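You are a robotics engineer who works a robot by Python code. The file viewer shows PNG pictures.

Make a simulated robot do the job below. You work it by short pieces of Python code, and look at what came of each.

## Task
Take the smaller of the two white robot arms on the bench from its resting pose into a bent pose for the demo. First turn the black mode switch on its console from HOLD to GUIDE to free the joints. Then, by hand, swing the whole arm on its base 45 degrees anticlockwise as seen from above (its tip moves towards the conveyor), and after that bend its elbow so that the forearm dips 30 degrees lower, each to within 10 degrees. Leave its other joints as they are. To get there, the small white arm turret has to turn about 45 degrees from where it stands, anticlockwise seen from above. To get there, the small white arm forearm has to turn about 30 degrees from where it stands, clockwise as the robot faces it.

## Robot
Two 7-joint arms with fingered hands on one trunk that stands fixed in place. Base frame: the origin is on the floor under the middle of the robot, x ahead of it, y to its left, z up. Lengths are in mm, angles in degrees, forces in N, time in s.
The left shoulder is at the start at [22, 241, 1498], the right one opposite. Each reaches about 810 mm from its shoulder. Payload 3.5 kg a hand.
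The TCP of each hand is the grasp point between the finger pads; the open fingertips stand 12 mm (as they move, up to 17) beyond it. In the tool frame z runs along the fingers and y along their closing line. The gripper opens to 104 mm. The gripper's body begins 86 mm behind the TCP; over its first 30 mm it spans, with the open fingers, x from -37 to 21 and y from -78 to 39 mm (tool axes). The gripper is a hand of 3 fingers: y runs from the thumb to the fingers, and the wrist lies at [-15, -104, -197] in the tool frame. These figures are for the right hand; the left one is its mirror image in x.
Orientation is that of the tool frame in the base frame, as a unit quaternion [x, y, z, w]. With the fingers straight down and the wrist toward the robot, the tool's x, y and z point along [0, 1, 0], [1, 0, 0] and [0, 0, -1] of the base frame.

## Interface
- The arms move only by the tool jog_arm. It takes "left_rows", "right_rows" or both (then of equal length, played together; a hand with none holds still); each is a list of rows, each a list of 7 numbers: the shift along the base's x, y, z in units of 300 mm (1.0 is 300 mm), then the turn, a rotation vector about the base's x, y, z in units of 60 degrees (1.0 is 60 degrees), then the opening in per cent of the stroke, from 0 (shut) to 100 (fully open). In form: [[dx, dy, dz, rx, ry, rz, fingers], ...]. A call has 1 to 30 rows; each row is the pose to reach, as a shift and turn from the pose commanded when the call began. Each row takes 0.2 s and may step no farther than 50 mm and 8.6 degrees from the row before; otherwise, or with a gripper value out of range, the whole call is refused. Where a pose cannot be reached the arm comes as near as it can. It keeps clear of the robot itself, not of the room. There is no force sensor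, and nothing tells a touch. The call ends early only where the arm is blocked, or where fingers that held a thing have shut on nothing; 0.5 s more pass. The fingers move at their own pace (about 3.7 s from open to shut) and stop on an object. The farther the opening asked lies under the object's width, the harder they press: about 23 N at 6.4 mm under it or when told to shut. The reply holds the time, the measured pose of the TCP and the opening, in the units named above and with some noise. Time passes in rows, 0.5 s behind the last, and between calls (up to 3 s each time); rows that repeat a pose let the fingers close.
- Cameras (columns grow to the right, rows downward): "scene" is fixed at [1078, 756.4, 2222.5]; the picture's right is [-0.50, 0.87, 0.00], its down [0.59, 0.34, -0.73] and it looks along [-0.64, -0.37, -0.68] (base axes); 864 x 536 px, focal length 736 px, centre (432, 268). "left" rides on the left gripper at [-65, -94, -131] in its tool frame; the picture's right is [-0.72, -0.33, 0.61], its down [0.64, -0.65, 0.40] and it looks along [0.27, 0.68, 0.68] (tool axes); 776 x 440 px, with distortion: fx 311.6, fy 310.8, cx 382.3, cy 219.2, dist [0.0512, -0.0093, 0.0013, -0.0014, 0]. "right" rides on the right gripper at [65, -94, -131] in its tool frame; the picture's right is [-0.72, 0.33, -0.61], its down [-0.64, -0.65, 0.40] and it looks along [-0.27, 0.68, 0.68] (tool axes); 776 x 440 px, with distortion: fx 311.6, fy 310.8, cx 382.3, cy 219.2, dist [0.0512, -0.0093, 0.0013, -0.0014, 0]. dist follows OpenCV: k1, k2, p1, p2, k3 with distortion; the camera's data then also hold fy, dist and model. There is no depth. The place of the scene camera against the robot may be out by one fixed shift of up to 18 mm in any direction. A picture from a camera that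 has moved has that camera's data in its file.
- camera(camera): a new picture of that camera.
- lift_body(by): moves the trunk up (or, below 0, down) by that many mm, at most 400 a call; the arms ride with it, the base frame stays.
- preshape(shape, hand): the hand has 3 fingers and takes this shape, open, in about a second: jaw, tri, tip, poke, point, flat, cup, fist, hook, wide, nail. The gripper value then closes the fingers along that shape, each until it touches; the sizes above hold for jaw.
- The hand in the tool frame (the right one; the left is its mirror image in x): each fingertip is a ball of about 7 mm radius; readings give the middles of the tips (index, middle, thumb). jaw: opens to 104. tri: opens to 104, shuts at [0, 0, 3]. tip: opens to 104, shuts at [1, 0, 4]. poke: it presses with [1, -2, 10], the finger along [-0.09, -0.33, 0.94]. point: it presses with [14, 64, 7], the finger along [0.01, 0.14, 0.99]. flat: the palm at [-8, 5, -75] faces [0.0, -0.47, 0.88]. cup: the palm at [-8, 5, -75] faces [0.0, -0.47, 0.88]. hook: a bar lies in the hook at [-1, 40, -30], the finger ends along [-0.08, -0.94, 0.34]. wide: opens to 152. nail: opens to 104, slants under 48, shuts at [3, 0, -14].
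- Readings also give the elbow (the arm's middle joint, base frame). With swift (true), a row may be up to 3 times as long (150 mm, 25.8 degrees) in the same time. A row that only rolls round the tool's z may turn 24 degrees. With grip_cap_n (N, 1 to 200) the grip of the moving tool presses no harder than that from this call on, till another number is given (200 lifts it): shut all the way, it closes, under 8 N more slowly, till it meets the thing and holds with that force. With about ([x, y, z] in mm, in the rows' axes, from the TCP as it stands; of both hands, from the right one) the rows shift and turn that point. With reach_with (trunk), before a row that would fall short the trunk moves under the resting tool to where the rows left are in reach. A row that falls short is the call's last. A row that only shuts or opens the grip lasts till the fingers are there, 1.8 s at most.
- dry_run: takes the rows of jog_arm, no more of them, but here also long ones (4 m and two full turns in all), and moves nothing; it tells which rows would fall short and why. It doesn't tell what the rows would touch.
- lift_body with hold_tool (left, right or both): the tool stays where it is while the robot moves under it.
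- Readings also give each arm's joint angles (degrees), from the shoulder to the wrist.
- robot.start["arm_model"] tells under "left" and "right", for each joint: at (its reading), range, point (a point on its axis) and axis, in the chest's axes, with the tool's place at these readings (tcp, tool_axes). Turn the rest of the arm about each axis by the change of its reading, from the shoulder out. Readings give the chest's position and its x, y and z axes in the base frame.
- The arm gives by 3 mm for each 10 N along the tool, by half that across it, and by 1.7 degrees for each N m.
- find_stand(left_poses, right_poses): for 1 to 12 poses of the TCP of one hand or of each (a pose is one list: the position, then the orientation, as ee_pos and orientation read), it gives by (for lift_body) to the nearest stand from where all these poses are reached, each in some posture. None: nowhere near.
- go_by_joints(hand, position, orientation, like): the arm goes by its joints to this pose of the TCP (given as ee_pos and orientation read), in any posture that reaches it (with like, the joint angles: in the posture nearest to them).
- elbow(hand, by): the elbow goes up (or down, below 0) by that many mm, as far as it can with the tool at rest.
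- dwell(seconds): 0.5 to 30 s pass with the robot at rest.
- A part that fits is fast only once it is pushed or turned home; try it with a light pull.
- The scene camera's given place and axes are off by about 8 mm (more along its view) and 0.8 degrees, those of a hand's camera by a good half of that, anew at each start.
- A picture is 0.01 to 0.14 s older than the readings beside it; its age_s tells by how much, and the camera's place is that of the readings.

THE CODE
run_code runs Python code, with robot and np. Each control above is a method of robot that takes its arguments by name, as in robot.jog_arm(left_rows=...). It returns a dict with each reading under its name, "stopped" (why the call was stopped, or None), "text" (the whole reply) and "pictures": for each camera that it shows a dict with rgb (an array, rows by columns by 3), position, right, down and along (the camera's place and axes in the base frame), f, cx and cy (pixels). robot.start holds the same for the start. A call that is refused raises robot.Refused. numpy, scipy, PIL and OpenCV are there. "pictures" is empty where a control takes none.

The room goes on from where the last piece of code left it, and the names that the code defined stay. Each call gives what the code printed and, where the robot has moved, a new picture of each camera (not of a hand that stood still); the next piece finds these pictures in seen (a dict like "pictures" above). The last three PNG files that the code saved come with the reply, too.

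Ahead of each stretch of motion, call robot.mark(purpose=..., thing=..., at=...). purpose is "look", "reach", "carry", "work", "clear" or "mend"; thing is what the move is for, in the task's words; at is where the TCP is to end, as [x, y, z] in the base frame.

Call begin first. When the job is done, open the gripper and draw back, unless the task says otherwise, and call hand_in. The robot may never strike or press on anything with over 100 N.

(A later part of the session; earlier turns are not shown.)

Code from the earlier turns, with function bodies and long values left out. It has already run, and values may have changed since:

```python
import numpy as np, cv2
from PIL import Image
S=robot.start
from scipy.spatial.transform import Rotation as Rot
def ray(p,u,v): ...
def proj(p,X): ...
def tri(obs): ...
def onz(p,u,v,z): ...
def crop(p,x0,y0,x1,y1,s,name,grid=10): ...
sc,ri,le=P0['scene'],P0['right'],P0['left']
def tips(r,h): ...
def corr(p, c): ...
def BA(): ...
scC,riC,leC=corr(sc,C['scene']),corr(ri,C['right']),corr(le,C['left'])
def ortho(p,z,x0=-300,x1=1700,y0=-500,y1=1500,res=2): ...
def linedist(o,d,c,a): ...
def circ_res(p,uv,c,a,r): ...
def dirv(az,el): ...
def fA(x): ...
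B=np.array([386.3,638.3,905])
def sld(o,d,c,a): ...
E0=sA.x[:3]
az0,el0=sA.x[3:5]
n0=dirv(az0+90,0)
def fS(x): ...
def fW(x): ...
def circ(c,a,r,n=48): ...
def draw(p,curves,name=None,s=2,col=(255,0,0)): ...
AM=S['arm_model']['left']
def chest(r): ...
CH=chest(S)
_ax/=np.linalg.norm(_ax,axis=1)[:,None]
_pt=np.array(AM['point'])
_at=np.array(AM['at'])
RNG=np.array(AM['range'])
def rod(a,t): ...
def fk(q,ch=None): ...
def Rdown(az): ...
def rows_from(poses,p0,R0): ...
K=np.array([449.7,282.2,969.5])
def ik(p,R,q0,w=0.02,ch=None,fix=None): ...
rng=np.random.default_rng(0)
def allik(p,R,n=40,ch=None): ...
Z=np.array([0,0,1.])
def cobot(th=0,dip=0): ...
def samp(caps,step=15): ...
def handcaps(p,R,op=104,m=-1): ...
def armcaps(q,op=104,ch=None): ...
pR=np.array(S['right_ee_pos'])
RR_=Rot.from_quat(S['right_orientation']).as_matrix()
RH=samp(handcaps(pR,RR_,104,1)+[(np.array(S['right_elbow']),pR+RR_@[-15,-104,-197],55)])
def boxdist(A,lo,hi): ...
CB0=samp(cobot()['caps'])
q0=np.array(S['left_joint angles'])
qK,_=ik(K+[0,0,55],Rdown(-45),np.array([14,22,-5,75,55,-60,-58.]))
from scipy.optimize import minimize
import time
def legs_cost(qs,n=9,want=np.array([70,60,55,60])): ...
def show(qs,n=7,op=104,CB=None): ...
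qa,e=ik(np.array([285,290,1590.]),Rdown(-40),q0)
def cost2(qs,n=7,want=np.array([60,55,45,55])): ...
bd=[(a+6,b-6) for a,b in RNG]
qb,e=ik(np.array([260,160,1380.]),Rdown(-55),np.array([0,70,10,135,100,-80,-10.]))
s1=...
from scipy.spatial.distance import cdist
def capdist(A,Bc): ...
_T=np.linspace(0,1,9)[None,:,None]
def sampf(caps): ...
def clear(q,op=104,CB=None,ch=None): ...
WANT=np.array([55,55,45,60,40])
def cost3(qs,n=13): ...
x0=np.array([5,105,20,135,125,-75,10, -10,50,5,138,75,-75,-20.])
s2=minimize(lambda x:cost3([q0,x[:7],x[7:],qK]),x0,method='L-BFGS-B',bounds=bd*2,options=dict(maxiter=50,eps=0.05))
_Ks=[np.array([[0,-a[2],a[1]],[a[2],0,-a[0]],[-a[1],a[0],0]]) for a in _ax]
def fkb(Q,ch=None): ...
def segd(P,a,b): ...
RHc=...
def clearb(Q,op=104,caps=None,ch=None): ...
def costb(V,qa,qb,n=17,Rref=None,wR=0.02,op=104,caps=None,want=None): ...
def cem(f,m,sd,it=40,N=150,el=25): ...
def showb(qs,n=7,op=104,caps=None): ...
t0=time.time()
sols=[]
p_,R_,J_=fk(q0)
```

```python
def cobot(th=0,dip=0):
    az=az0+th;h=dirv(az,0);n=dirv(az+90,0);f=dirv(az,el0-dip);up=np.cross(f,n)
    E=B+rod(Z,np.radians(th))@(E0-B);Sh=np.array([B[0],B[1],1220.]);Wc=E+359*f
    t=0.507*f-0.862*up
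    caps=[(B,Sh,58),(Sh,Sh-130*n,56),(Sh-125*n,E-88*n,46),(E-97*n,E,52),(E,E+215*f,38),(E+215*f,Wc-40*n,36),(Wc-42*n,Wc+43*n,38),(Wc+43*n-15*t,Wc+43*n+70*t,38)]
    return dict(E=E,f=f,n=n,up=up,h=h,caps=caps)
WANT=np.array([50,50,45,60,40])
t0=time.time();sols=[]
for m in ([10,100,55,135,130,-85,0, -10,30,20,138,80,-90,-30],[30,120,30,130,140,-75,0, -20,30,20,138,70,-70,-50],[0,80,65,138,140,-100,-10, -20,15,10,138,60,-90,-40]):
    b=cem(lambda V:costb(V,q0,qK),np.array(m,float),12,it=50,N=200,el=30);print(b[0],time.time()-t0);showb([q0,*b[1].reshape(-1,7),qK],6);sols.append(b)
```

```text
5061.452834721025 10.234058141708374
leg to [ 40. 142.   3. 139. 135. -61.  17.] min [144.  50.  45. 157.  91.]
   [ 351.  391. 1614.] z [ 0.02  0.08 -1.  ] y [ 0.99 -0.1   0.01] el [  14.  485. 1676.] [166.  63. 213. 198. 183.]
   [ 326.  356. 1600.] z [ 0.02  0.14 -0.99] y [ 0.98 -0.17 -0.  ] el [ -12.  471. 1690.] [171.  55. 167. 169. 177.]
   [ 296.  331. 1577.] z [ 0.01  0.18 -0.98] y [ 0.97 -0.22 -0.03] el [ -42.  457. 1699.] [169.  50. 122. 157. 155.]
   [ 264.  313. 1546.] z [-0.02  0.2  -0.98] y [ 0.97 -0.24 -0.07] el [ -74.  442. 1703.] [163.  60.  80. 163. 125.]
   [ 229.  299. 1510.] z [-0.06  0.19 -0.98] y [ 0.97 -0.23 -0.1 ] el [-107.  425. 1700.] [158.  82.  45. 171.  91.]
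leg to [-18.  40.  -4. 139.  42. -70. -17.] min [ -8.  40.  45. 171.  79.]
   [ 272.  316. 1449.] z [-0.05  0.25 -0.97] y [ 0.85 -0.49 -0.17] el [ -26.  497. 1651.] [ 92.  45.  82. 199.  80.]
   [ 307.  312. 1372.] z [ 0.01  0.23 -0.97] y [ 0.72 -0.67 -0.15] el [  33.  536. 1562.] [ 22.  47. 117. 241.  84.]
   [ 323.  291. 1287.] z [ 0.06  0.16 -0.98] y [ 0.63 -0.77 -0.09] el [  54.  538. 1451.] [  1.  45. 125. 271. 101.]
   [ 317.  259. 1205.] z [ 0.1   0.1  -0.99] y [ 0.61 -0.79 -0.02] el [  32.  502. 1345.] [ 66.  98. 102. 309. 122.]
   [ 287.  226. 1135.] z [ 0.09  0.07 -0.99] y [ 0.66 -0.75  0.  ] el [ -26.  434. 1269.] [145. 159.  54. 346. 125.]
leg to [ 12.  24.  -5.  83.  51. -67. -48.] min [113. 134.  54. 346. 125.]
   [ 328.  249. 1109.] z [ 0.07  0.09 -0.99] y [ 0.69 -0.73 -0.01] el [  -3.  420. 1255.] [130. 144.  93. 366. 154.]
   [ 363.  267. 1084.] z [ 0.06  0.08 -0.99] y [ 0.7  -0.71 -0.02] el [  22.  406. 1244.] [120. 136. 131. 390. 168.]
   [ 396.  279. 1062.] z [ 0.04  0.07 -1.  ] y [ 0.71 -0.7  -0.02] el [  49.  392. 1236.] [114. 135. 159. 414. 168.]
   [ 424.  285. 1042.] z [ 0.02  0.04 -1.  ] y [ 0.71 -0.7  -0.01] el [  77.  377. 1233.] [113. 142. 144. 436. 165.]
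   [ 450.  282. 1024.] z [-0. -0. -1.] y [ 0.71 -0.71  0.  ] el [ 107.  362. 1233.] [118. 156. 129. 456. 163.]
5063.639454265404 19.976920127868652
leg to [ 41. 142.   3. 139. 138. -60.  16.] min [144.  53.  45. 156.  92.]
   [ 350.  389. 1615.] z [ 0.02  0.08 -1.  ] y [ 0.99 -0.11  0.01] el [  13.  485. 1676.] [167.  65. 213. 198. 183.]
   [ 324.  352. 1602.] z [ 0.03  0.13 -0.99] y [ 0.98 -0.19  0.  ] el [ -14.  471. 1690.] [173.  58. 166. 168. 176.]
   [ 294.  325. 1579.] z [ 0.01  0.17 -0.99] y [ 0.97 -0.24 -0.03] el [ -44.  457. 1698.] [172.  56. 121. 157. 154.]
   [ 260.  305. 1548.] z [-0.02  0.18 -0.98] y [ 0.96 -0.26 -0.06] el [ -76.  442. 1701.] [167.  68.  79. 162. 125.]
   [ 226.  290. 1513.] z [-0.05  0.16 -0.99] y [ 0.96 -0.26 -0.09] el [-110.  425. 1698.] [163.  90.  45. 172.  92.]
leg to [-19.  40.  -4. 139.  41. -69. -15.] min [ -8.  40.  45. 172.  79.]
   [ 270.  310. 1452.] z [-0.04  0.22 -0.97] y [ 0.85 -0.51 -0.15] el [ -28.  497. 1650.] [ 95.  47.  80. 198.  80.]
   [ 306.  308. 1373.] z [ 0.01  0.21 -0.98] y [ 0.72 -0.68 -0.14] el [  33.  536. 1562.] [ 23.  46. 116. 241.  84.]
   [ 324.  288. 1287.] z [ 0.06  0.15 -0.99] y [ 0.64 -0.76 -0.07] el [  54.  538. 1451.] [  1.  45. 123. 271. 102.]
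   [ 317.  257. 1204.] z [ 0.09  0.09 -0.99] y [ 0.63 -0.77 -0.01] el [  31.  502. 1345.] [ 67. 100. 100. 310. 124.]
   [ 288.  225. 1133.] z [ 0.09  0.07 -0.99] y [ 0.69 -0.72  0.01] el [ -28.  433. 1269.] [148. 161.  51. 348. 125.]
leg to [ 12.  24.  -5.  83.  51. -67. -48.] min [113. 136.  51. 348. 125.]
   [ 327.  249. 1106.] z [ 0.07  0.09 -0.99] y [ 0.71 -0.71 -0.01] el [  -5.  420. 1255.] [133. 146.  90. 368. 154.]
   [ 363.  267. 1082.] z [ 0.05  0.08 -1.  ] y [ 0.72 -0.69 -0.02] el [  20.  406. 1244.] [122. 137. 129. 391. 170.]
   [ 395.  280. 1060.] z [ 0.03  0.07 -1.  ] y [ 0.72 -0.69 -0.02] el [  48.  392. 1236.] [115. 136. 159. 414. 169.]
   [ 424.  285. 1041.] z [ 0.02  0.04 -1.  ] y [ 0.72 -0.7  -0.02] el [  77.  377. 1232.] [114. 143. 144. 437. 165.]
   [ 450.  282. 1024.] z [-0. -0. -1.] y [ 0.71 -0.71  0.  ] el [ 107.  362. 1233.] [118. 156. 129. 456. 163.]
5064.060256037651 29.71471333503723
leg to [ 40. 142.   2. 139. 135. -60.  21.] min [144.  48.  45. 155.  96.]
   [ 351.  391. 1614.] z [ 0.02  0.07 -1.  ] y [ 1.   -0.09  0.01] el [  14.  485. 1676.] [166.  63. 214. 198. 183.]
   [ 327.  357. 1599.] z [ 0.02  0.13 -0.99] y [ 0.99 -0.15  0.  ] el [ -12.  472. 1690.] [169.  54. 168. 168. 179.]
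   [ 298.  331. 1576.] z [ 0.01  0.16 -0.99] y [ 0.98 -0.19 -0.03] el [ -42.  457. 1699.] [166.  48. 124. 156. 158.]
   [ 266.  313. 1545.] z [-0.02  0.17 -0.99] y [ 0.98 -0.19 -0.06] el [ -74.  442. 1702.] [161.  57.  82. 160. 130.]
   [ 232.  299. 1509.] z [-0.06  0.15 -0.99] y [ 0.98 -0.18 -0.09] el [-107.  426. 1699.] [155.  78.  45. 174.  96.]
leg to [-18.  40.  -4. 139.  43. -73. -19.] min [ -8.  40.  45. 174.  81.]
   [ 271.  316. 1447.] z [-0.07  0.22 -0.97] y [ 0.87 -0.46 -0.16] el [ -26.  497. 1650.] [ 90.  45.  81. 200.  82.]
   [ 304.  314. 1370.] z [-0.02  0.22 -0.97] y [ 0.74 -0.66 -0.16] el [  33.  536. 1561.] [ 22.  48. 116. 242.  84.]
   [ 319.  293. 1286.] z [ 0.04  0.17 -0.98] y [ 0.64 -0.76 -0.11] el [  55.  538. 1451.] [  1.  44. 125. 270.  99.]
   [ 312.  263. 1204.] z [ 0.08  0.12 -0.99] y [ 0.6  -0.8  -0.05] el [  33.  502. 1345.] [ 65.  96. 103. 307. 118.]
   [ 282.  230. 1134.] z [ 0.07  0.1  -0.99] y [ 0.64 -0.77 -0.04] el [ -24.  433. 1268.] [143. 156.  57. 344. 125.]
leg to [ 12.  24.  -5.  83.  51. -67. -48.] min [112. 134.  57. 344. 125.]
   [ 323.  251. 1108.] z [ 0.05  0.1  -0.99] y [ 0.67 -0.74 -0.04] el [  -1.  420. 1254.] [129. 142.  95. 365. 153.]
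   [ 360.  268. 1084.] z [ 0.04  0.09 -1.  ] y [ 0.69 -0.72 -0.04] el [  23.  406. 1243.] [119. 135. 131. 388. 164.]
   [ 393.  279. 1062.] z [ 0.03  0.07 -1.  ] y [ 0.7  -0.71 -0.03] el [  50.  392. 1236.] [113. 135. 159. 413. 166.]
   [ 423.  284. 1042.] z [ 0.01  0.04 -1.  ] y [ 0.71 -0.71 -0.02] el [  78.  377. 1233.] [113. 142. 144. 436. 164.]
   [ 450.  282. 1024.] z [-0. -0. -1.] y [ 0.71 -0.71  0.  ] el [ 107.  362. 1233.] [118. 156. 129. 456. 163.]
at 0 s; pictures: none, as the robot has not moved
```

```python
from scipy.optimize import brentq
o,d=ray(scC,553,200.3)
for rr in (15,22,30):
    g=lambda ne:np.min(np.linalg.norm(np.cross(circ(E0+(ne+rr)*n0,n0,47.4-rr,200)-o,d),axis=1))-rr
    print('round',rr,'end',brentq(g,-60,-135) if g(-135)<0 else None)
o,d=ray(scC,620,386)
Sh=np.array([B[0],B[1],1220.])
print([ (ne,round(np.min(np.linalg.norm(np.cross(circ(Sh+(ne+22)*n0,n0,52-22,200)-o,d),axis=1))-22,1)) for ne in range(-110,-200,-10)])
def cobot(th=0,dip=0):
    az=az0+th;h=dirv(az,0);n=dirv(az+90,0);f=dirv(az,el0-dip);up=np.cross(f,n)
    E=B+rod(Z,np.radians(th))@(E0-B);Wc=E+359*f
    t=0.507*f-0.862*up
    caps=[(B,Sh,58),(Sh,Sh-130*n,57),(Sh-135*n,E-88*n,44),(E-88*n,E,53),(E,E+215*f,38),(E+215*f,Wc-40*n,36),(Wc-42*n,Wc+43*n,38),(Wc+43*n-15*t,Wc+43*n+70*t,38)]
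    return dict(E=E,f=f,n=n,up=up,h=h,caps=caps)
def costb(V,qa,qb,n=17,op=104,caps=None,want=None,wp=6,ch=None):
    N,k=V.shape[0],V.shape[1]//7;want=WANT if want is None else want
    W_=np.concatenate([np.tile(qa,(N,1,1)),V.reshape(N,k,7),np.tile(qb,(N,1,1))],1)
    t=np.linspace(0,1,n)[None,None,:,None]
    Q=W_[:,:-1,None]+(W_[:,1:,None]-W_[:,:-1,None])*t
    c,p,R=clearb(Q.reshape(-1,7),op,caps,ch);c=c.reshape(N,-1,5);p=p.reshape(N,-1,3);R=R.reshape(N,-1,3,3)
    ang=np.degrees(np.arccos(np.clip((np.einsum('nkij,nkij->nk',R[:,1:],R[:,:-1])-1)/2,-1,1))).sum(1)
    return np.linalg.norm(np.diff(p,axis=1),axis=2).sum(1)+2*ang+np.linalg.norm(np.diff(W_,axis=1),axis=2).sum(1)+wp*(np.maximum(0,want-c.min(1))**2).sum(1)+0.05*(np.maximum(0,want-c)**2).sum((1,2))+(np.maximum(0,1020-p[...,2])**2).sum(1)
WANT=np.array([45,45,35,60,30])
t0=time.time();sols=[]
for m in ([0,60,70,130,150,-105,0, -20,15,10,135,60,-90,-40],[10,95,80,100,100,-90,60, -20,25,30,100,40,-60,0],[0,75,55,138,150,-108,-20, -10,10,10,138,60,-105,-60]):
    b=cem(lambda V:costb(V,q0,qK),np.array(m,float),12,it=50,N=200,el=30);print(b[0],time.time()-t0);showb([q0,*b[1].reshape(-1,7),qK],6);sols.append(b)
```

```text
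round 15 end None
round 22 end None
round 30 end None
[(-110, np.float64(26.1)), (-120, np.float64(20.0)), (-130, np.float64(14.2)), (-140, np.float64(8.9)), (-150, np.float64(4.3)), (-160, np.float64(0.8)), (-170, np.float64(-1.3)), (-180, np.float64(-1.7)), (-190, np.float64(-0.3))]
1351.3256748863137 10.539825916290283
leg to [   1.   42.   93.  139.  127. -110.   13.] min [ 90.  44. 166. 242.  43.]
   [ 332.  393. 1595.] z [ 0.02 -0.15 -0.99] y [ 0.97 -0.23  0.06] el [  38.  529. 1589.] [113.  44. 230. 249. 180.]
   [ 284.  374. 1579.] z [ 0.08 -0.27 -0.96] y [ 0.9  -0.39  0.19] el [  37.  543. 1513.] [ 94.  46. 214. 261. 146.]
   [ 236.  369. 1555.] z [ 0.18 -0.35 -0.92] y [ 0.83 -0.45  0.33] el [  35.  537. 1435.] [ 91.  57. 211. 263. 109.]
   [ 194.  367. 1517.] z [ 0.29 -0.4  -0.87] y [ 0.77 -0.43  0.46] el [  29.  511. 1360.] [ 96.  58. 187. 284.  73.]
   [ 162.  357. 1470.] z [ 0.4  -0.4  -0.82] y [ 0.76 -0.35  0.55] el [  22.  465. 1294.] [123.  74. 166. 307.  43.]
leg to [-26.   6.  48. 139.  87. -88. -41.] min [ 54.  44.  58. 307.  43.]
   [ 195.  357. 1434.] z [ 0.36 -0.44 -0.82] y [ 0.76 -0.36  0.53] el [   5.  437. 1267.] [ 81.  47. 182. 311.  45.]
   [ 221.  350. 1388.] z [ 0.33 -0.45 -0.83] y [ 0.77 -0.38  0.52] el [ -16.  405. 1246.] [ 58.  45. 172. 323.  44.]
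   [ 239.  335. 1334.] z [ 0.31 -0.46 -0.83] y [ 0.77 -0.4   0.5 ] el [ -41.  370. 1231.] [ 54.  51. 137. 342.  49.]
   [ 246.  311. 1279.] z [ 0.29 -0.45 -0.85] y [ 0.77 -0.42  0.48] el [ -67.  332. 1222.] [ 64.  70.  99. 366.  58.]
   [ 244.  280. 1227.] z [ 0.27 -0.43 -0.86] y [ 0.76 -0.46  0.47] el [ -93.  291. 1222.] [ 86.  99.  58. 390.  72.]
leg to [ 12.  24.  -5.  83.  51. -67. -48.] min [ 45.  58.  58. 390.  72.]
   [ 301.  276. 1193.] z [ 0.25 -0.45 -0.86] y [ 0.76 -0.46  0.46] el [ -51.  306. 1211.] [ 51.  64.  73. 410. 107.]
   [ 352.  265. 1154.] z [ 0.19 -0.43 -0.88] y [ 0.76 -0.5   0.41] el [  -9.  321. 1207.] [ 48.  62.  88. 432. 133.]
   [ 394.  256. 1111.] z [ 0.12 -0.35 -0.93] y [ 0.76 -0.57  0.31] el [  32.  335. 1210.] [ 76.  90. 102. 447. 148.]
   [ 426.  258. 1067.] z [ 0.05 -0.2  -0.98] y [ 0.74 -0.65  0.18] el [  71.  349. 1219.] [114. 128. 116. 448. 155.]
   [ 450.  282. 1024.] z [-0. -0. -1.] y [ 0.71 -0.71  0.  ] el [ 107.  362. 1233.] [117. 156. 129. 456. 163.]
1786.7744082002553 21.608643531799316
leg to [ -45.   98.  111.   83.   84. -110.   10.] min [ 93.  45. 260. 241. 142.]
   [ 375.  434. 1625.] z [ 0.03  0.02 -1.  ] y [ 1.   -0.04  0.03] el [  56.  505. 1640.] [127.  58. 264. 244. 183.]
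   [ 374.  448. 1632.] z [ 0.07  0.02 -1.  ] y [ 1.   -0.05  0.07] el [  70.  513. 1620.] [109.  56. 273. 258. 183.]
   [ 365.  474. 1636.] z [ 0.1  -0.   -0.99] y [ 0.99 -0.01  0.1 ] el [  76.  521. 1597.] [ 97.  50. 287. 283. 171.]
   [ 347.  511. 1635.] z [ 0.13 -0.03 -0.99] y [0.99 0.08 0.13] el [  74.  528. 1575.] [ 93.  45. 295. 316. 157.]
   [ 318.  552. 1630.] z [ 0.16 -0.07 -0.99] y [0.97 0.19 0.14] el [  65.  535. 1555.] [ 99.  51. 302. 354. 142.]
leg to [-51.  -7.  80. 136.  80. -65. -35.] min [ 99.  44.  48. 354. 113.]
   [ 266.  622. 1530.] z [ 0.17 -0.01 -0.99] y [0.95 0.25 0.16] el [ -11.  541. 1475.] [128.  55. 308. 429. 167.]
   [ 203.  648. 1422.] z [ 0.15  0.03 -0.99] y [0.95 0.29 0.15] el [ -87.  507. 1403.] [128.  80. 274. 492. 154.]
   [ 143.  629. 1323.] z [ 0.14  0.05 -0.99] y [0.94 0.3  0.15] el [-152.  437. 1346.] [152.  50. 206. 538. 139.]
   [  97.  573. 1245.] z [ 0.16  0.06 -0.99] y [0.94 0.31 0.17] el [-195.  341. 1311.] [177.  49. 124. 560. 125.]
   [  75.  498. 1201.] z [ 0.21  0.08 -0.97] y [0.91 0.34 0.23] el [-210.  230. 1303.] [213.  84.  48. 550. 113.]
leg to [ 12.  24.  -5.  83.  51. -67. -48.] min [ 45.  43.  35. 456. 113.]
   [ 175.  463. 1132.] z [ 0.3  -0.13 -0.95] y [0.94 0.22 0.27] el [-156.  261. 1253.] [136.  47.  35. 553. 141.]
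   [ 277.  403. 1089.] z [ 0.28 -0.28 -0.92] y [0.96 0.02 0.29] el [ -90.  289. 1220.] [ 68.  64.  56. 538. 158.]
   [ 360.  336. 1064.] z [ 0.19 -0.32 -0.93] y [ 0.93 -0.24  0.27] el [ -21.  315. 1207.] [ 46.  59.  82. 517. 164.]
   [ 415.  288. 1044.] z [ 0.08 -0.23 -0.97] y [ 0.84 -0.51  0.19] el [  46.  339. 1212.] [ 90. 104. 106. 481. 163.]
   [ 450.  282. 1024.] z [-0. -0. -1.] y [ 0.71 -0.71  0.  ] el [ 107.  362. 1233.] [117. 156. 129. 456. 163.]
12482.272268418605 32.568151235580444
leg to [ 45. 142.  24. 139. 140. -78.   2.] min [148.  52.  39. 148.  62.]
   [ 333.  381. 1634.] z [ 0.05  0.12 -0.99] y [ 0.98 -0.17  0.02] el [   9.  484. 1677.] [184.  85. 206. 192. 183.]
   [ 292.  338. 1635.] z [ 0.08  0.25 -0.97] y [ 0.95 -0.31  0.  ] el [ -23.  469. 1691.] [216. 105. 157. 163. 162.]
   [ 249.  310. 1620.] z [ 0.1   0.37 -0.92] y [ 0.91 -0.4  -0.06] el [ -58.  453. 1698.] [236. 123. 116. 156. 133.]
   [ 207.  294. 1593.] z [ 0.1   0.48 -0.87] y [ 0.88 -0.45 -0.14] el [ -95.  436. 1697.] [248. 142.  78. 149.  99.]
   [ 168.  290. 1558.] z [ 0.08  0.57 -0.81] y [ 0.86 -0.45 -0.23] el [-132.  417. 1689.] [253. 158.  39. 157.  62.]
leg to [-30.  35.  -9. 139.  31. -70. -30.] min [  0.  40.  35. 155.  56.]
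   [ 252.  328. 1508.] z [ 0.15  0.52 -0.84] y [ 0.72 -0.64 -0.27] el [ -34.  496. 1650.] [152.  71.  83. 168.  58.]
   [ 313.  340. 1407.] z [ 0.17  0.43 -0.89] y [ 0.6  -0.76 -0.25] el [  36.  537. 1555.] [ 44.  45. 134. 225.  73.]
   [ 327.  322. 1279.] z [ 0.16  0.33 -0.93] y [ 0.52 -0.83 -0.2 ] el [  50.  535. 1434.] [ 13.  45. 147. 276.  99.]
   [ 289.  278. 1158.] z [ 0.11  0.24 -0.96] y [ 0.5  -0.85 -0.16] el [   5.  490. 1327.] [ 92. 120. 104. 333. 125.]
   [ 214.  216. 1074.] z [ 0.04  0.2  -0.98] y [ 0.53 -0.84 -0.15] el [ -80.  409. 1267.] [198. 212.  35. 383. 125.]
leg to [ 12.  24.  -5.  83.  51. -67. -48.] min [117. 156.  35. 383. 125.]
   [ 262.  237. 1048.] z [ 0.02  0.2  -0.98] y [ 0.57 -0.81 -0.15] el [ -47.  400. 1249.] [177. 191.  55. 398. 154.]
   [ 310.  255. 1030.] z [ 0.01  0.18 -0.98] y [ 0.6  -0.78 -0.14] el [ -11.  390. 1236.] [159. 173.  94. 414. 166.]
   [ 358.  270. 1021.] z [-0.    0.14 -0.99] y [ 0.64 -0.76 -0.11] el [  27.  381. 1229.] [140. 160. 137. 429. 166.]
   [ 404.  279. 1019.] z [-0.01  0.08 -1.  ] y [ 0.68 -0.73 -0.06] el [  67.  371. 1228.] [125. 156. 138. 444. 164.]
   [ 450.  282. 1024.] z [-0. -0. -1.] y [ 0.71 -0.71  0.  ] el [ 107.  362. 1233.] [117. 156. 129. 456. 163.]
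at 0 s; pictures: none, as the robot has not moved
```

```python
o,d=ray(scC,553,200.3)
for rr in (15,22,30):
    g=lambda ne:np.min(np.linalg.norm(np.cross(circ(E0+(ne+rr)*n0,n0,47.4-rr,200)-o,d),axis=1))-rr
    print('round',rr,'end',brentq(g,-60,-155))
def cobot(th=0,dip=0):
    az=az0+th;h=dirv(az,0);n=dirv(az+90,0);f=dirv(az,el0-dip);up=np.cross(f,n)
    E=B+rod(Z,np.radians(th))@(E0-B);Wc=E+359*f
    t=0.507*f-0.862*up
    caps=[(B,Sh,58),(Sh,Sh-130*n,57),(Sh-130*n,E-100*n,44),(E-101*n,E,53),(E,E+215*f,38),(E+215*f,Wc-40*n,36),(Wc-42*n,Wc+43*n,38),(Wc+43*n-15*t,Wc+43*n+70*t,38)]
    return dict(E=E,f=f,n=n,up=up,h=h,caps=caps)
WANT=np.array([48,45,40,60,40])
qK,_=ik(K+[0,0,60],Rdown(-45),np.array([12,12,10,80,45,-70,-60.]));print(qK)
b=cem(lambda V:costb(V,q0,qK),sols[0][1],5,it=60,N=200,el=30);print(b[0]);V1,V2=b[1].reshape(-1,7);showb([q0,V1,V2,qK],9)
```

```text
round 15 end -138.37366037167817
round 22 end -143.05089372012236
round 30 end -148.39857727072842
[ 12.55  13.72   7.98  83.53  41.9  -76.01 -56.08]
1370.9019695878335
leg to [  -5.   45.   95.  139.  131. -107.   12.] min [ 82.  44. 150. 241.  40.]
   [ 349.  403. 1600.] z [ 0.01 -0.11 -0.99] y [ 0.99 -0.16  0.02] el [  39.  518. 1617.] [117.  48. 239. 242. 183.]
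   [ 322.  381. 1591.] z [ 0.03 -0.19 -0.98] y [ 0.95 -0.29  0.08] el [  39.  533. 1573.] [ 98.  45. 223. 251. 174.]
   [ 292.  368. 1582.] z [ 0.06 -0.27 -0.96] y [ 0.9  -0.39  0.16] el [  38.  541. 1526.] [ 85.  44. 213. 254. 152.]
   [ 259.  362. 1570.] z [ 0.11 -0.33 -0.94] y [ 0.85 -0.45  0.26] el [  35.  543. 1479.] [ 82.  48. 209. 249. 128.]
   [ 228.  360. 1553.] z [ 0.17 -0.38 -0.91] y [ 0.81 -0.48  0.34] el [  29.  536. 1432.] [ 84.  54. 202. 255. 104.]
   [ 199.  358. 1532.] z [ 0.23 -0.41 -0.88] y [ 0.77 -0.48  0.42] el [  22.  522. 1386.] [ 85.  59. 180. 268.  81.]
   [ 173.  355. 1505.] z [ 0.3  -0.42 -0.86] y [ 0.75 -0.45  0.49] el [  13.  501. 1343.] [ 96.  63. 164. 284.  59.]
   [ 152.  348. 1476.] z [ 0.37 -0.41 -0.83] y [ 0.75 -0.4   0.53] el [   2.  472. 1303.] [116.  75. 150. 299.  40.]
leg to [-29.   2.  52. 139.  92. -91. -48.] min [ 58.  44.  40. 299.  40.]
   [ 172.  351. 1452.] z [ 0.35 -0.43 -0.83] y [ 0.75 -0.4   0.53] el [  -8.  453. 1284.] [ 90.  55. 162. 304.  47.]
   [ 188.  352. 1424.] z [ 0.34 -0.45 -0.83] y [ 0.75 -0.4   0.52] el [ -20.  432. 1267.] [ 70.  44. 172. 313.  43.]
   [ 202.  349. 1392.] z [ 0.33 -0.46 -0.83] y [ 0.75 -0.41  0.52] el [ -34.  409. 1252.] [ 59.  44. 176. 324.  41.]
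   [ 212.  343. 1358.] z [ 0.31 -0.46 -0.83] y [ 0.75 -0.42  0.51] el [ -49.  384. 1240.] [ 61.  51. 151. 337.  42.]
   [ 219.  333. 1323.] z [ 0.3  -0.46 -0.83] y [ 0.75 -0.43  0.51] el [ -64.  358. 1232.] [ 63.  60. 125. 351.  46.]
   [ 222.  318. 1288.] z [ 0.29 -0.46 -0.84] y [ 0.74 -0.44  0.5 ] el [ -80.  331. 1227.] [ 73.  75.  98. 366.  52.]
   [ 221.  300. 1254.] z [ 0.29 -0.45 -0.84] y [ 0.74 -0.46  0.5 ] el [ -95.  302. 1225.] [ 84.  92.  69. 381.  59.]
   [ 218.  279. 1223.] z [ 0.28 -0.44 -0.85] y [ 0.73 -0.48  0.49] el [-110.  273. 1226.] [101. 114.  40. 396.  68.]
leg to [ 13.  14.   8.  84.  42. -76. -56.] min [ 48.  61.  40. 396.  68.]
   [ 253.  285. 1197.] z [ 0.27 -0.45 -0.85] y [ 0.74 -0.46  0.48] el [ -82.  279. 1215.] [ 77.  90.  46. 416.  89.]
   [ 288.  286. 1171.] z [ 0.25 -0.44 -0.86] y [ 0.76 -0.47  0.46] el [ -54.  285. 1207.] [ 57.  70.  52. 434. 108.]
   [ 322.  283. 1145.] z [ 0.22 -0.42 -0.88] y [ 0.77 -0.49  0.42] el [ -26.  290. 1202.] [ 48.  61.  57. 450. 122.]
   [ 353.  278. 1118.] z [ 0.17 -0.38 -0.91] y [ 0.77 -0.52  0.37] el [   2.  296. 1200.] [ 52.  65.  63. 466. 132.]
   [ 381.  273. 1093.] z [ 0.13 -0.32 -0.94] y [ 0.77 -0.57  0.3 ] el [  31.  301. 1200.] [ 68.  81.  68. 467. 137.]
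   [ 407.  271. 1070.] z [ 0.08 -0.24 -0.97] y [ 0.76 -0.62  0.21] el [  58.  306. 1204.] [ 91. 105.  73. 461. 140.]
   [ 430.  274. 1048.] z [ 0.04 -0.13 -0.99] y [ 0.74 -0.67  0.11] el [  85.  311. 1209.] [118. 132.  78. 456. 144.]
   [ 450.  282. 1029.] z [ 0. -0. -1.] y [ 0.71 -0.71  0.  ] el [ 111.  316. 1218.] [139. 156.  83. 452. 147.]
at 0 s; pictures: none, as the robot has not moved
```

```python
def rep(r):
    for k in ('stopped','time','left_ee_pos','left_orientation','left_opening','left_fingertips','left_joint angles','left_elbow','chest position'): print(k,r.get(k))
def gj(q):
    p,R,_=fk(q)
    return robot.go_by_joints(hand='left',position=p.round(1).tolist(),orientation=Rot.from_matrix(R).as_quat().round(5).tolist(),like=np.round(q,2).tolist())
robot.mark(purpose='reach',thing='black mode switch',at=[450,282,967])
r=gj(V1);rep(r);print(V1)
if r['stopped'] is None and np.abs(np.array(r['left_joint angles'])-V1).max()<5 and abs(r['chest position'][2]-1497.3)<8:
    r=gj(V2);rep(r);print(V2)
```

```text
stopped stopped (left hand): the arm was blocked; the commanded pose is now the measured one
time 3.8
left_ee_pos [461.4, 283.7, 1640.9]
left_orientation [0.625, 0.419, -0.137, 0.644]
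left_opening 103.6
left_fingertips [[-5.3, 58.1, 2.9], [10.7, 58.9, 3.0], [0.2, -58.1, 2.1]]
left_joint angles [-1.5, 117.9, -2.3, 110.2, 77.3, 38.9, 87.4]
left_elbow [59.3, 507.3, 1635.9]
chest position [2.8, -1.1, 1498.5]
[  -4.72   44.52   94.99  139.    131.4  -106.63   11.83]
at 4 s; pictures: scene, left
```

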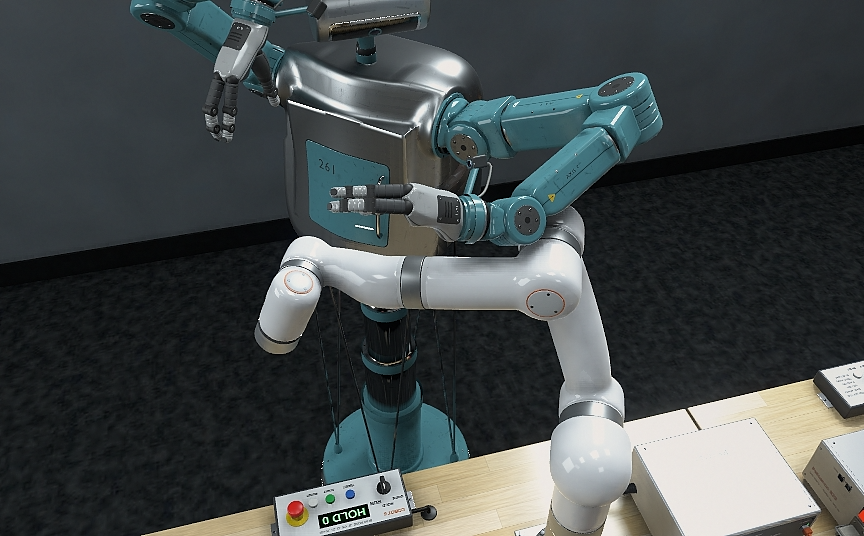

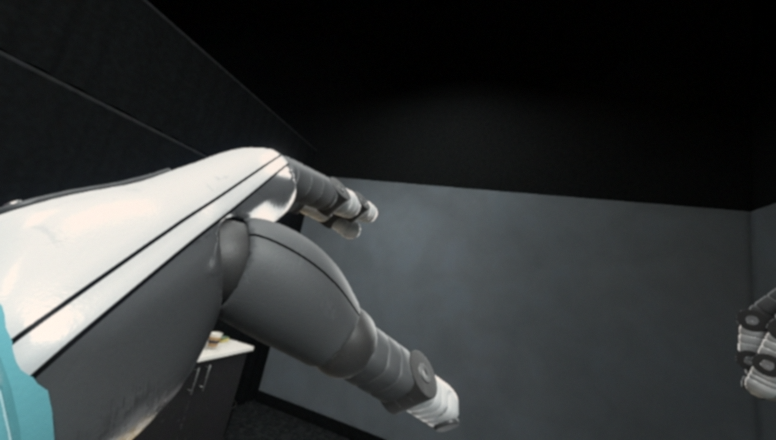

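```python
print(r['text'])
q1=np.array(r['left_joint angles']);print('dq',q1-q0)
p_,R_,J_=fk(q1,chest(r));print(p_,R_,J_)
print(clearb(q1[None],ch=chest(r))[0])
s1p=seen['scene']
a=sc['rgb'][170:380,230:660].astype(int);b_=s1p['rgb'][170:380,230:660].astype(int)
Image.fromarray(cv2.resize(np.vstack([b_,np.clip(128+2*(b_-a),0,255)]).astype(np.uint8),None,fx=3,fy=3,interpolation=cv2.INTER_CUBIC)).save('a.png')
```

```text
time: 3.8
left_ee_pos: [461.4, 283.7, 1640.9]
left_orientation: [0.625, 0.419, -0.137, 0.644]
left_opening: 103.6
left_shape: jaw
left_fingertips: [[-5.3, 58.1, 2.9], [10.7, 58.9, 3.0], [0.2, -58.1, 2.1]]
left_joint angles: [-1.5, 117.9, -2.3, 110.2, 77.3, 38.9, 87.4]
left_elbow: [59.3, 507.3, 1635.9]
right_ee_pos: [345.9, 13.1, 1631.7]
right_orientation: [0.708, 0.706, 0.0, 0.0]
right_opening: 103.7
right_shape: jaw
right_fingertips: [[6.1, 58.3, 3.1], [-11.3, 59.6, 3.5], [0.3, -58.4, 1.8]]
right_joint angles: [136.7, 9.0, -77.0, 86.1, -81.4, 105.0, -100.6]
right_elbow: [224.2, -261.5, 1721.9]
trunk travel left (down, up): [-592.0, 162.0]
chest position: [2.8, -1.1, 1498.5]
chest axes: [[1.0, 0.0, -0.0059], [0.0, 1.0, 0.0005], [0.0059, -0.0005, 1.0]]
stopped (left hand): the arm was blocked; the commanded pose is now the measured one
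dq [ -5.7  -1.1 -33.6  19.6 -36.7 123.7  72.2]
[ 462.5   282.61 1643.33] [[ 0.61  0.7   0.37]
 [ 0.35  0.18 -0.92]
 [-0.71  0.69 -0.14]] [[  22.8   172.4  1498.47]
 [  22.8   239.4  1498.5 ]
 [  24.19  319.39 1540.84]
 [  55.96  506.38 1637.74]
 [ 149.24  504.85 1629.72]
 [ 325.51  450.38 1587.14]
 [ 365.01  415.92 1604.03]]
[[-20.67  -7.18 240.88 201.48 179.98]]
at 4 s; pictures: a.png
```

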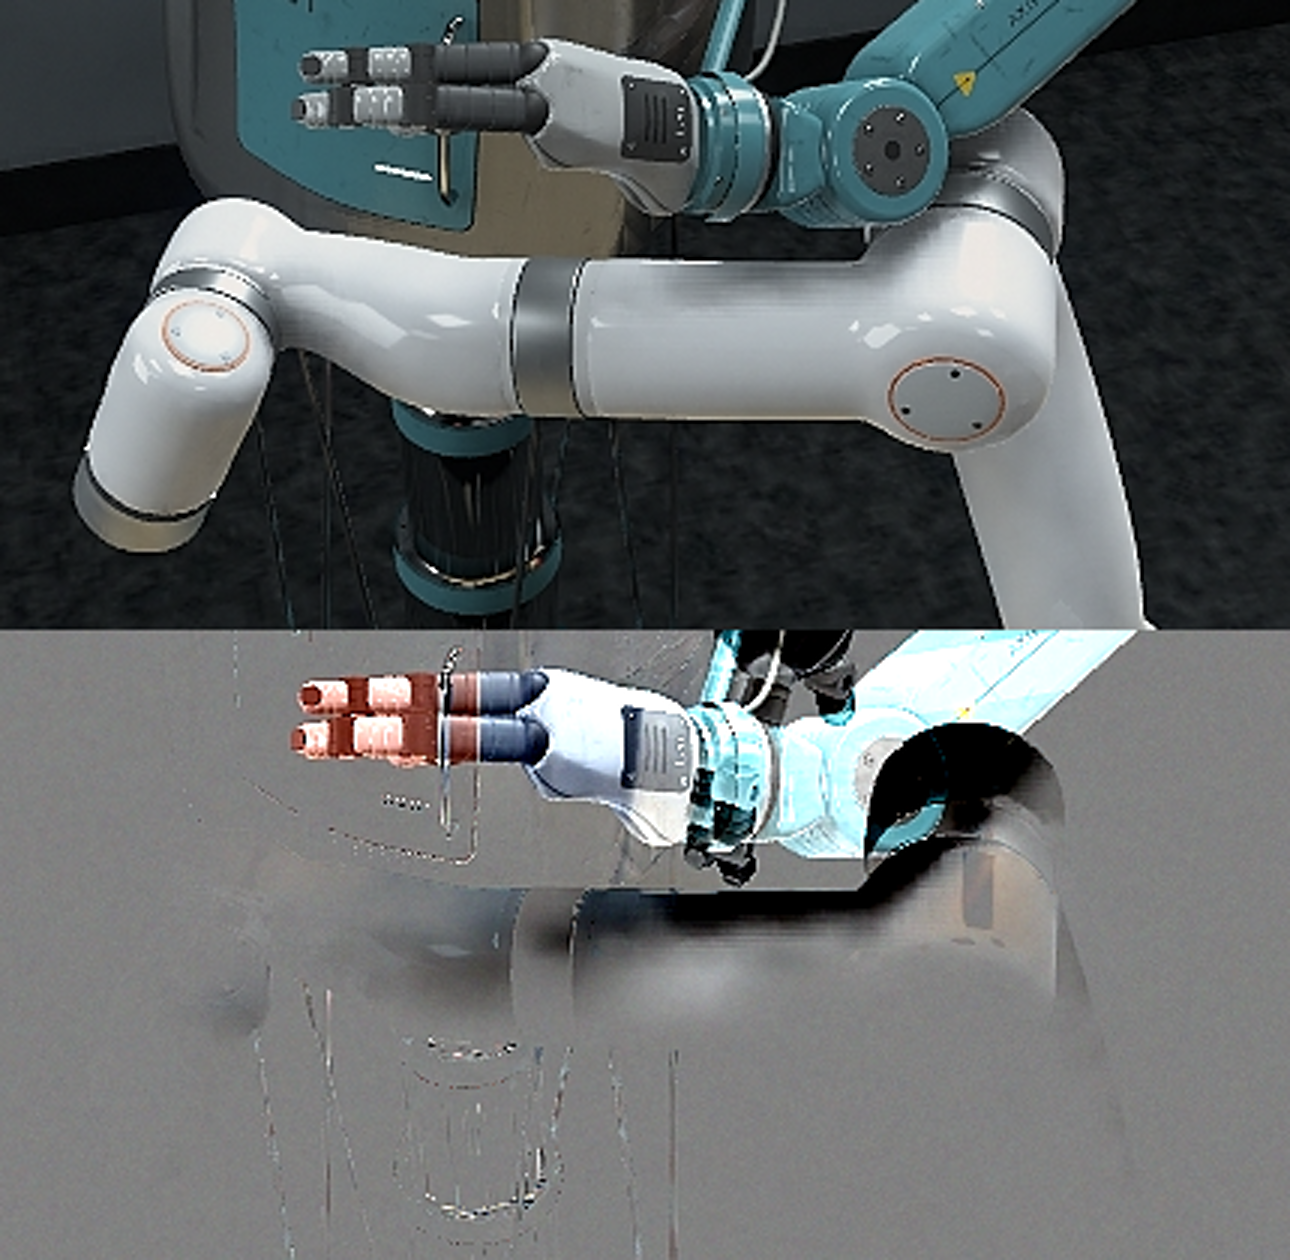

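```python
from scipy.interpolate import CubicSpline
def fkJ(Q,ch=None):
    cp,cR=ch or CH;N=len(Q)
    R=np.tile(cR,(N,1,1));t=np.tile(cp,(N,1));P=[];A=[]
    for i in range(7):
        P.append(R@_pt[i]+t);A.append(R@_ax[i]);th=np.radians(Q[:,i]-_at[i])[:,None,None]
        Ri=np.eye(3)+np.sin(th)*_Ks[i]+(1-np.cos(th))*(_Ks[i]@_Ks[i])
        t=t+np.einsum('nij,nj->ni',R,_pt[i]-Ri@_pt[i]);R=R@Ri
    p=R@np.array(AM['tcp'])+t;P=np.stack(P,1);A=np.stack(A,1)
    Jm=np.concatenate([np.cross(A,(p[:,None]-P)/1000),A],2).transpose(0,2,1)
    return p,R@np.array(AM['tool_axes']).T,Jm
MID=RNG.mean(1)
def track(qs,Ps,Rs,k=0.0,qref=None,lam=0.02,wr=0.4,it=2,ch=None):
    # Ps (N,T,3), Rs (N,T,3,3): damped least squares, as the rows are probably followed
    N,T=Ps.shape[:2];Q=np.tile(qs,(N,1)).astype(float);out=[];err=[];Wt=np.array([1,1,1,wr,wr,wr])
    qref=MID if qref is None else qref
    for t in range(T):
        for _ in range(it):
            p,R,Jm=fkJ(Q,ch);D=Rs[:,t]@R.transpose(0,2,1)
            e=np.c_[(Ps[:,t]-p)/1000,0.5*np.stack([D[:,2,1]-D[:,1,2],D[:,0,2]-D[:,2,0],D[:,1,0]-D[:,0,1]],1)]*Wt
            Jm=Jm*Wt[None,:,None];Ji=Jm.transpose(0,2,1)@np.linalg.inv(Jm@Jm.transpose(0,2,1)+lam**2*np.eye(6))
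            dq=np.einsum('nij,nj->ni',Ji,e)
            if k:
                z=k*np.radians(qref-Q);dq+=z-np.einsum('nij,nj->ni',Ji@Jm,z)
            Q=np.clip(Q+np.degrees(dq),RNG[:,0],RNG[:,1])
        out.append(Q.copy());err.append(np.linalg.norm(e,axis=1)*1000)
    return np.stack(out,1),np.stack(err,1)
RK=Rdown(-45)
def enc(p,R): return np.r_[p,np.degrees(Rot.from_matrix(R@RK.T).as_rotvec())*3]
def spline(W_,T):
    # W_ (N,k,6)
    k=W_.shape[1];Y=CubicSpline(np.arange(k),W_,axis=1,bc_type='natural')(np.linspace(0,k-1,T+1)[1:])
    Rs=Rot.from_rotvec(np.radians(Y[...,3:].reshape(-1,3)/3)).as_matrix()@RK
    return Y[...,:3],Rs.reshape(*Y.shape[:2],3,3)
def camfore(Q):
    p,R,J=fkb(Q);c=p+R@np.array([-65,-94,-131.]);return segd(c,J[:,4],J[:,5])-45-25
def costc(V,qs,a,b,T=48,skip=4,want=None,caps=None,variants=((0,None),),qend=None,op=104):
    N=len(V);want=WANT if want is None else want
    W_=np.concatenate([np.tile(a,(N,1,1)),V.reshape(N,-1,6),np.tile(b,(N,1,1))],1)
    Ps,Rs=spline(W_,T)
    ang=np.degrees(np.arccos(np.clip((np.einsum('nkij,nkij->nk',Rs[:,1:],Rs[:,:-1])-1)/2,-1,1)))
    dl=np.linalg.norm(np.diff(Ps,axis=1),axis=2)
    cost=dl.sum(1)+2*ang.sum(1)+0.01*(dl**2).sum(1)+0.1*(ang**2).sum(1)+0.1*(np.diff(Ps,2,axis=1)**2).sum((1,2))+(np.maximum(0,min(a[2],b[2])-Ps[...,2])**2).sum(1)
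    for k,qref in variants:
        Q,e=track(qs,Ps,Rs,k,qref)
        c=clearb(Q.reshape(-1,7),op,caps)[0].reshape(N,T,5)
        w=np.tile(want,(T,1)).astype(float)
        if skip: w[:skip,:2]=np.linspace(-10,35,skip)[:,None]
        v=np.maximum(0,w-c);lim=np.maximum(0,np.maximum(RNG[:,0]+[8,8,8,5,8,12,8]-Q,Q-RNG[:,1]+[8,8,8,5,8,12,8]))
        cc=6*(v.max(1)**2).sum(1)+0.05*(v**2).sum((1,2))+20*(lim.max(1)**2).sum(1)+20*np.maximum(0,e.max(1)-4)**2+np.linalg.norm(np.diff(Q,axis=1),axis=2).sum(1)
        if qend is not None: cc+=0.05*((Q[:,-1]-qend)**2).sum(1)
        cost=cost+cc/len(variants)
    return cost
def cem2(f,m,sd,it=40,N=200,el=30):
    Cv=np.eye(len(m))*sd**2;best=(1e18,None)
    for i in range(it):
        V=rng.multivariate_normal(m,Cv,N);V[0]=m;c=f(V);o=np.argsort(c)[:el]
        if c[o[0]]<best[0]:best=(c[o[0]],V[o[0]].copy())
        D=V[o]-m;Cv=0.7*Cv+0.3*D.T@D/el;m=V[o].mean(0)
    return best
def showc(v,qs,a,b,T=48,every=3,k=0,qref=None,caps=None):
    Ps,Rs=spline(np.r_[[a],v.reshape(-1,6),[b]][None],T);Q,e=track(qs,Ps,Rs,k,qref);c=clearb(Q[0],104,caps)[0];J=fkb(Q[0])[2]
    for t in range(every-1,T,every):print(t+1,Ps[0,t].round(0),'z',Rs[0,t][:,2].round(1),'q',Q[0,t].round(0),'el',J[t,3].round(0),c[t].round(0),round(e[0,t],1))
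    print('min',c[4:].min(0));return Ps[0],Rs[0],Q[0]
p1=np.array(r['left_ee_pos']);R1=Rot.from_quat(r['left_orientation']).as_matrix()
a_=enc(p1,R1);b_=enc(K+[0,0,60],RK)
m=np.concatenate([enc(*fk(np.array(q,float))[:2]) for q in ([0,112,25,112,100,-35,50],[-3,70,75,128,125,-90,15],[-15,25,70,137,110,-95,-15],[-15,5,35,122,75,-86,-50])])
t0=time.time()
bb=cem2(lambda V:costc(V,q1,a_,b_,qend=qK),m,15,it=60);print(bb[0],time.time()-t0)
Ps,Rs,Qp=showc(bb[1],q1,a_,b_,every=2)
```

```text
2052.0541727153914 17.50931406021118
2 [ 464.  255. 1650.] z [ 0.4 -0.9 -0.2] q [  3. 123.  -0. 116.  87.  27.  85.] el [  44.  493. 1662.] [ 23.  36. 218. 170. 175.] 3.1
4 [ 464.  227. 1658.] z [ 0.4 -0.8 -0.3] q [  4. 130.   4. 119.  99.  17.  82.] el [  37.  471. 1693.] [ 68.  82. 207. 140. 171.] 2.3
6 [ 459.  203. 1665.] z [ 0.4 -0.8 -0.4] q [  6. 137.   7. 119. 105.  11.  84.] el [  29.  445. 1720.] [109. 117. 197. 113. 170.] 1.0
8 [ 449.  184. 1668.] z [ 0.4 -0.8 -0.5] q [  5. 133.  16. 120. 100.  -3.  89.] el [  32.  455. 1711.] [131. 125. 185.  92. 170.] 4.2
10 [ 431.  172. 1667.] z [ 0.4 -0.7 -0.6] q [  1. 125.  30. 119. 107. -17.  75.] el [  46.  481. 1680.] [122. 130. 181.  81. 170.] 2.2
12 [ 403.  167. 1661.] z [ 0.3 -0.7 -0.6] q [ -3. 118.  38. 120. 115. -25.  58.] el [  52.  499. 1652.] [109. 133. 172.  83. 168.] 2.1
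14 [ 369.  169. 1650.] z [ 0.2 -0.7 -0.7] q [ -5. 110.  45. 122. 123. -33.  40.] el [  54.  516. 1619.] [ 91. 138. 148.  76. 165.] 2.4
16 [ 332.  178. 1634.] z [ 0.2 -0.7 -0.7] q [ -6. 103.  50. 125. 130. -40.  23.] el [  51.  530. 1581.] [ 75. 140. 127.  62. 161.] 2.1
18 [ 294.  194. 1614.] z [ 0.2 -0.6 -0.8] q [ -5.  93.  52. 128. 135. -48.  12.] el [  43.  540. 1535.] [ 61. 118. 118.  73. 140.] 1.7
20 [ 259.  217. 1588.] z [ 0.2 -0.6 -0.8] q [ -3.  81.  55. 132. 135. -58.   7.] el [  37.  542. 1473.] [ 50.  93. 116. 106. 110.] 1.8
22 [ 228.  243. 1558.] z [ 0.2 -0.6 -0.8] q [ -2.  67.  61. 136. 133. -70.   7.] el [  31.  528. 1401.] [ 50.  70. 114. 151.  84.] 2.9
24 [ 205.  270. 1523.] z [ 0.2 -0.6 -0.7] q [ -4.  53.  69. 138. 133. -81.   7.] el [  19.  498. 1337.] [ 51.  53. 115. 197.  65.] 2.7
26 [ 190.  294. 1483.] z [ 0.2 -0.7 -0.7] q [ -8.  41.  75. 139. 133. -89.   4.] el [  -0.  458. 1288.] [ 48.  45. 121. 240.  53.] 2.1
28 [ 185.  310. 1440.] z [ 0.3 -0.7 -0.7] q [-11.  30.  78. 139. 129. -96.  -1.] el [ -20.  416. 1254.] [ 58.  48. 134. 277.  46.] 1.8
30 [ 193.  315. 1392.] z [ 0.3 -0.6 -0.7] q [ -13.   21.   76.  139.  122. -100.   -8.] el [ -34.  375. 1232.] [ 69.  60. 142. 306.  41.] 1.9
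32 [ 212.  310. 1341.] z [ 0.3 -0.6 -0.7] q [ -14.   14.   69.  139.  111. -101.  -15.] el [ -39.  337. 1217.] [ 69.  68. 104. 330.  41.] 2.2
34 [ 239.  298. 1289.] z [ 0.2 -0.6 -0.8] q [ -14.    8.   60.  138.   97. -101.  -23.] el [ -37.  306. 1207.] [ 60.  67.  73. 355.  52.] 2.6
36 [ 271.  284. 1239.] z [ 0.2 -0.5 -0.8] q [-13.   4.  49. 135.  82. -99. -30.] el [ -29.  285. 1202.] [ 49.  62.  52. 383.  71.] 2.9
38 [ 304.  272. 1193.] z [ 0.2 -0.4 -0.9] q [-11.   3.  40. 130.  70. -95. -36.] el [ -15.  275. 1199.] [ 49.  62.  42. 406.  95.] 2.8
40 [ 336.  265. 1152.] z [ 0.1 -0.4 -0.9] q [ -8.   4.  32. 123.  60. -91. -40.] el [   4.  275. 1197.] [ 59.  72.  42. 428. 117.] 2.2
42 [ 366.  264. 1117.] z [ 0.1 -0.3 -1. ] q [ -4.   5.  26. 114.  53. -88. -45.] el [  27.  281. 1197.] [ 74.  88.  48. 428. 131.] 1.6
44 [ 395.  268. 1086.] z [ 0.  -0.2 -1. ] q [  1.   7.  20. 105.  47. -85. -49.] el [  54.  289. 1200.] [ 94. 107.  56. 433. 136.] 1.4
46 [ 422.  274. 1057.] z [ 0.  -0.1 -1. ] q [  7.   9.  16.  95.  43. -82. -53.] el [  83.  297. 1206.] [117. 131.  64. 441. 139.] 1.4
48 [ 450.  282. 1030.] z [ 0.  0. -1.] q [ 13.  11.  11.  84.  39. -78. -58.] el [ 114.  303. 1216.] [142. 156.  70. 452. 144.] 1.6
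min [47.57 44.56 41.05 61.95 39.95]
at 4 s; pictures: none, as the robot has not moved
```

```python
def resample(Ps,Rs,p0,R0,dmax=30,amax=7.5):
    P=np.vstack([p0,Ps]);Rr=Rot.from_matrix(np.concatenate([R0[None],Rs]))
    st=np.maximum(np.linalg.norm(np.diff(P,axis=0),axis=1)/dmax,np.degrees((Rr[1:]*Rr[:-1].inv()).magnitude())/amax)+1e-9
    s=np.r_[0,np.cumsum(st)];n=int(np.ceil(s[-1]));u=np.linspace(0,s[-1],n+1)[1:];u[-1]=s[-1]
    from scipy.spatial.transform import Slerp
    return np.stack([np.interp(u,s,P[:,i]) for i in range(3)],1),Slerp(s,Rr)(u).as_matrix()
def dense(Ps,Rs,p0,R0): return resample(Ps,Rs,p0,R0,10,2.5)
Qw=CubicSpline([0,1,2,3],np.array([q1,[-1,118,10,112,92,25,80],[-1,117,24,114,106,-3,68],[-2,114,38,117,116,-35,52]]),bc_type='natural')(np.linspace(0,3,31)[1:])
Pw,Rw,_=fkb(Qw)
Pr,Rr=resample(Pw,Rw,p1,R1);print(len(Pr),Pr.round(0))
Pd,Rd=dense(Pr,Rr,p1,R1)
for kw in (dict(),dict(lam=0.005),dict(lam=0.06),dict(k=0.01),dict(k=0.02,qref=q0),dict(wr=0.15)):
    Q,e=track(q1,Pd[None],Rd[None],**kw);c=clearb(Q[0])[0];print(kw,Q[0,-1].round(0),e.max().round(1),c[::4,0].round(0),c.min(0).round(0))
rowsA=rows_from([(p,R,100) for p,R in zip(Pr,Rr)],p1,R1)
print(robot.dry_run(left_rows=rowsA)['text'])
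```

```text
8 [[ 465.  275. 1668.]
 [ 467.  265. 1695.]
 [ 472.  249. 1711.]
 [ 469.  237. 1707.]
 [ 460.  226. 1695.]
 [ 447.  217. 1680.]
 [ 430.  212. 1664.]
 [ 411.  209. 1649.]]
{} [ 15. 147.  -5. 117.  48.  26. 137.] 54.9 [-16.  19.  69. 101. 121. 117.] [-16.  -2. 193. 126. 173.]
{'lam': 0.005} [ 15. 147.  -5. 117.  48.  26. 137.] 55.0 [-16.  19.  69. 101. 121. 117.] [-16.  -2. 193. 126. 173.]
{'lam': 0.06} [ 15. 147.  -5. 117.  49.  26. 135.] 54.5 [-16.  19.  70. 100. 119. 115.] [-16.  -2. 192. 124. 172.]
{'k': 0.01} [ 15. 147.  -5. 117.  47.  26. 137.] 52.3 [-16.  14.  61.  86. 121. 119.] [-16.  -2. 193. 124. 173.]
{'k': 0.02, 'qref': array([  4.2, 119. ,  31.3,  90.6, 114. , -84.8,  15.2])} [ -0. 115.  36. 117. 117. -34.  51.] 1.9 [-15.  12.  52.  73.  86.  96.] [-15.  -2. 186. 122. 173.]
{'wr': 0.15} [ 15. 147.  -5. 117.  49.  26. 136.] 22.2 [-16.  19.  70. 101. 120. 116.] [-16.  -2. 193. 125. 173.]
every row is in reach
left fingertips at the last pose, as now bent (base frame): [[464.0, 202.0, 1676.0], [470.0, 214.0, 1665.0], [358.0, 208.0, 1625.0]]
at 4 s; pictures: scene
```

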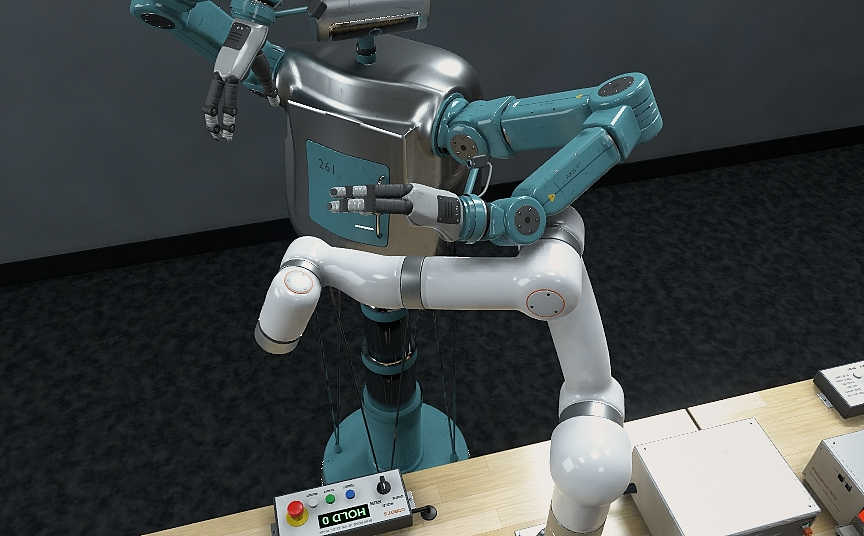

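```python
robot.mark(purpose='mend',thing='small white arm (lift my forearm off its elbow)',at=Pr[2].round().tolist())
r=robot.jog_arm(left_rows=rowsA[:3]);rep(r)
q2=np.array(r['left_joint angles']);cmd=(Pr[2].copy(),Rr[2].copy())
Pd,Rd=dense(Pr[:3],Rr[:3],p1,R1)
for kw in (dict(),dict(k=0.01),dict(k=0.02,qref=q0),dict(k=0.02,qref=q1)):
    Q,e=track(q1,Pd[None],Rd[None],**kw);print(Q[0,-1].round(1))
print(clearb(q2[None])[0],cmd[0])
```

```text
stopped None
time 5.0
left_ee_pos [471.5, 247.8, 1711.8]
left_orientation [0.584, 0.484, -0.127, 0.639]
left_opening 103.6
left_fingertips [[-5.3, 58.1, 2.9], [10.7, 58.9, 3.0], [0.2, -58.1, 2.1]]
left_joint angles [2.4, 125.7, 7.3, 113.3, 101.9, 23.0, 77.8]
left_elbow [46.7, 483.7, 1675.6]
chest position [2.8, -0.7, 1496.9]
[  2.  125.3   7.2 112.7  99.2  23.4  79.6]
[ -0.2 119.1  13.8 112.7  97.8  16.6  76.8]
[ -2.3 115.7  18.3 112.7  97.5  12.9  74.9]
[  2.1 125.7   6.9 112.7  99.3  23.8  79.8]
[[ 65.87  82.87 229.31 153.31 177.36]] [ 471.52  249.44 1711.29]
at 5 s; pictures: scene, left
```

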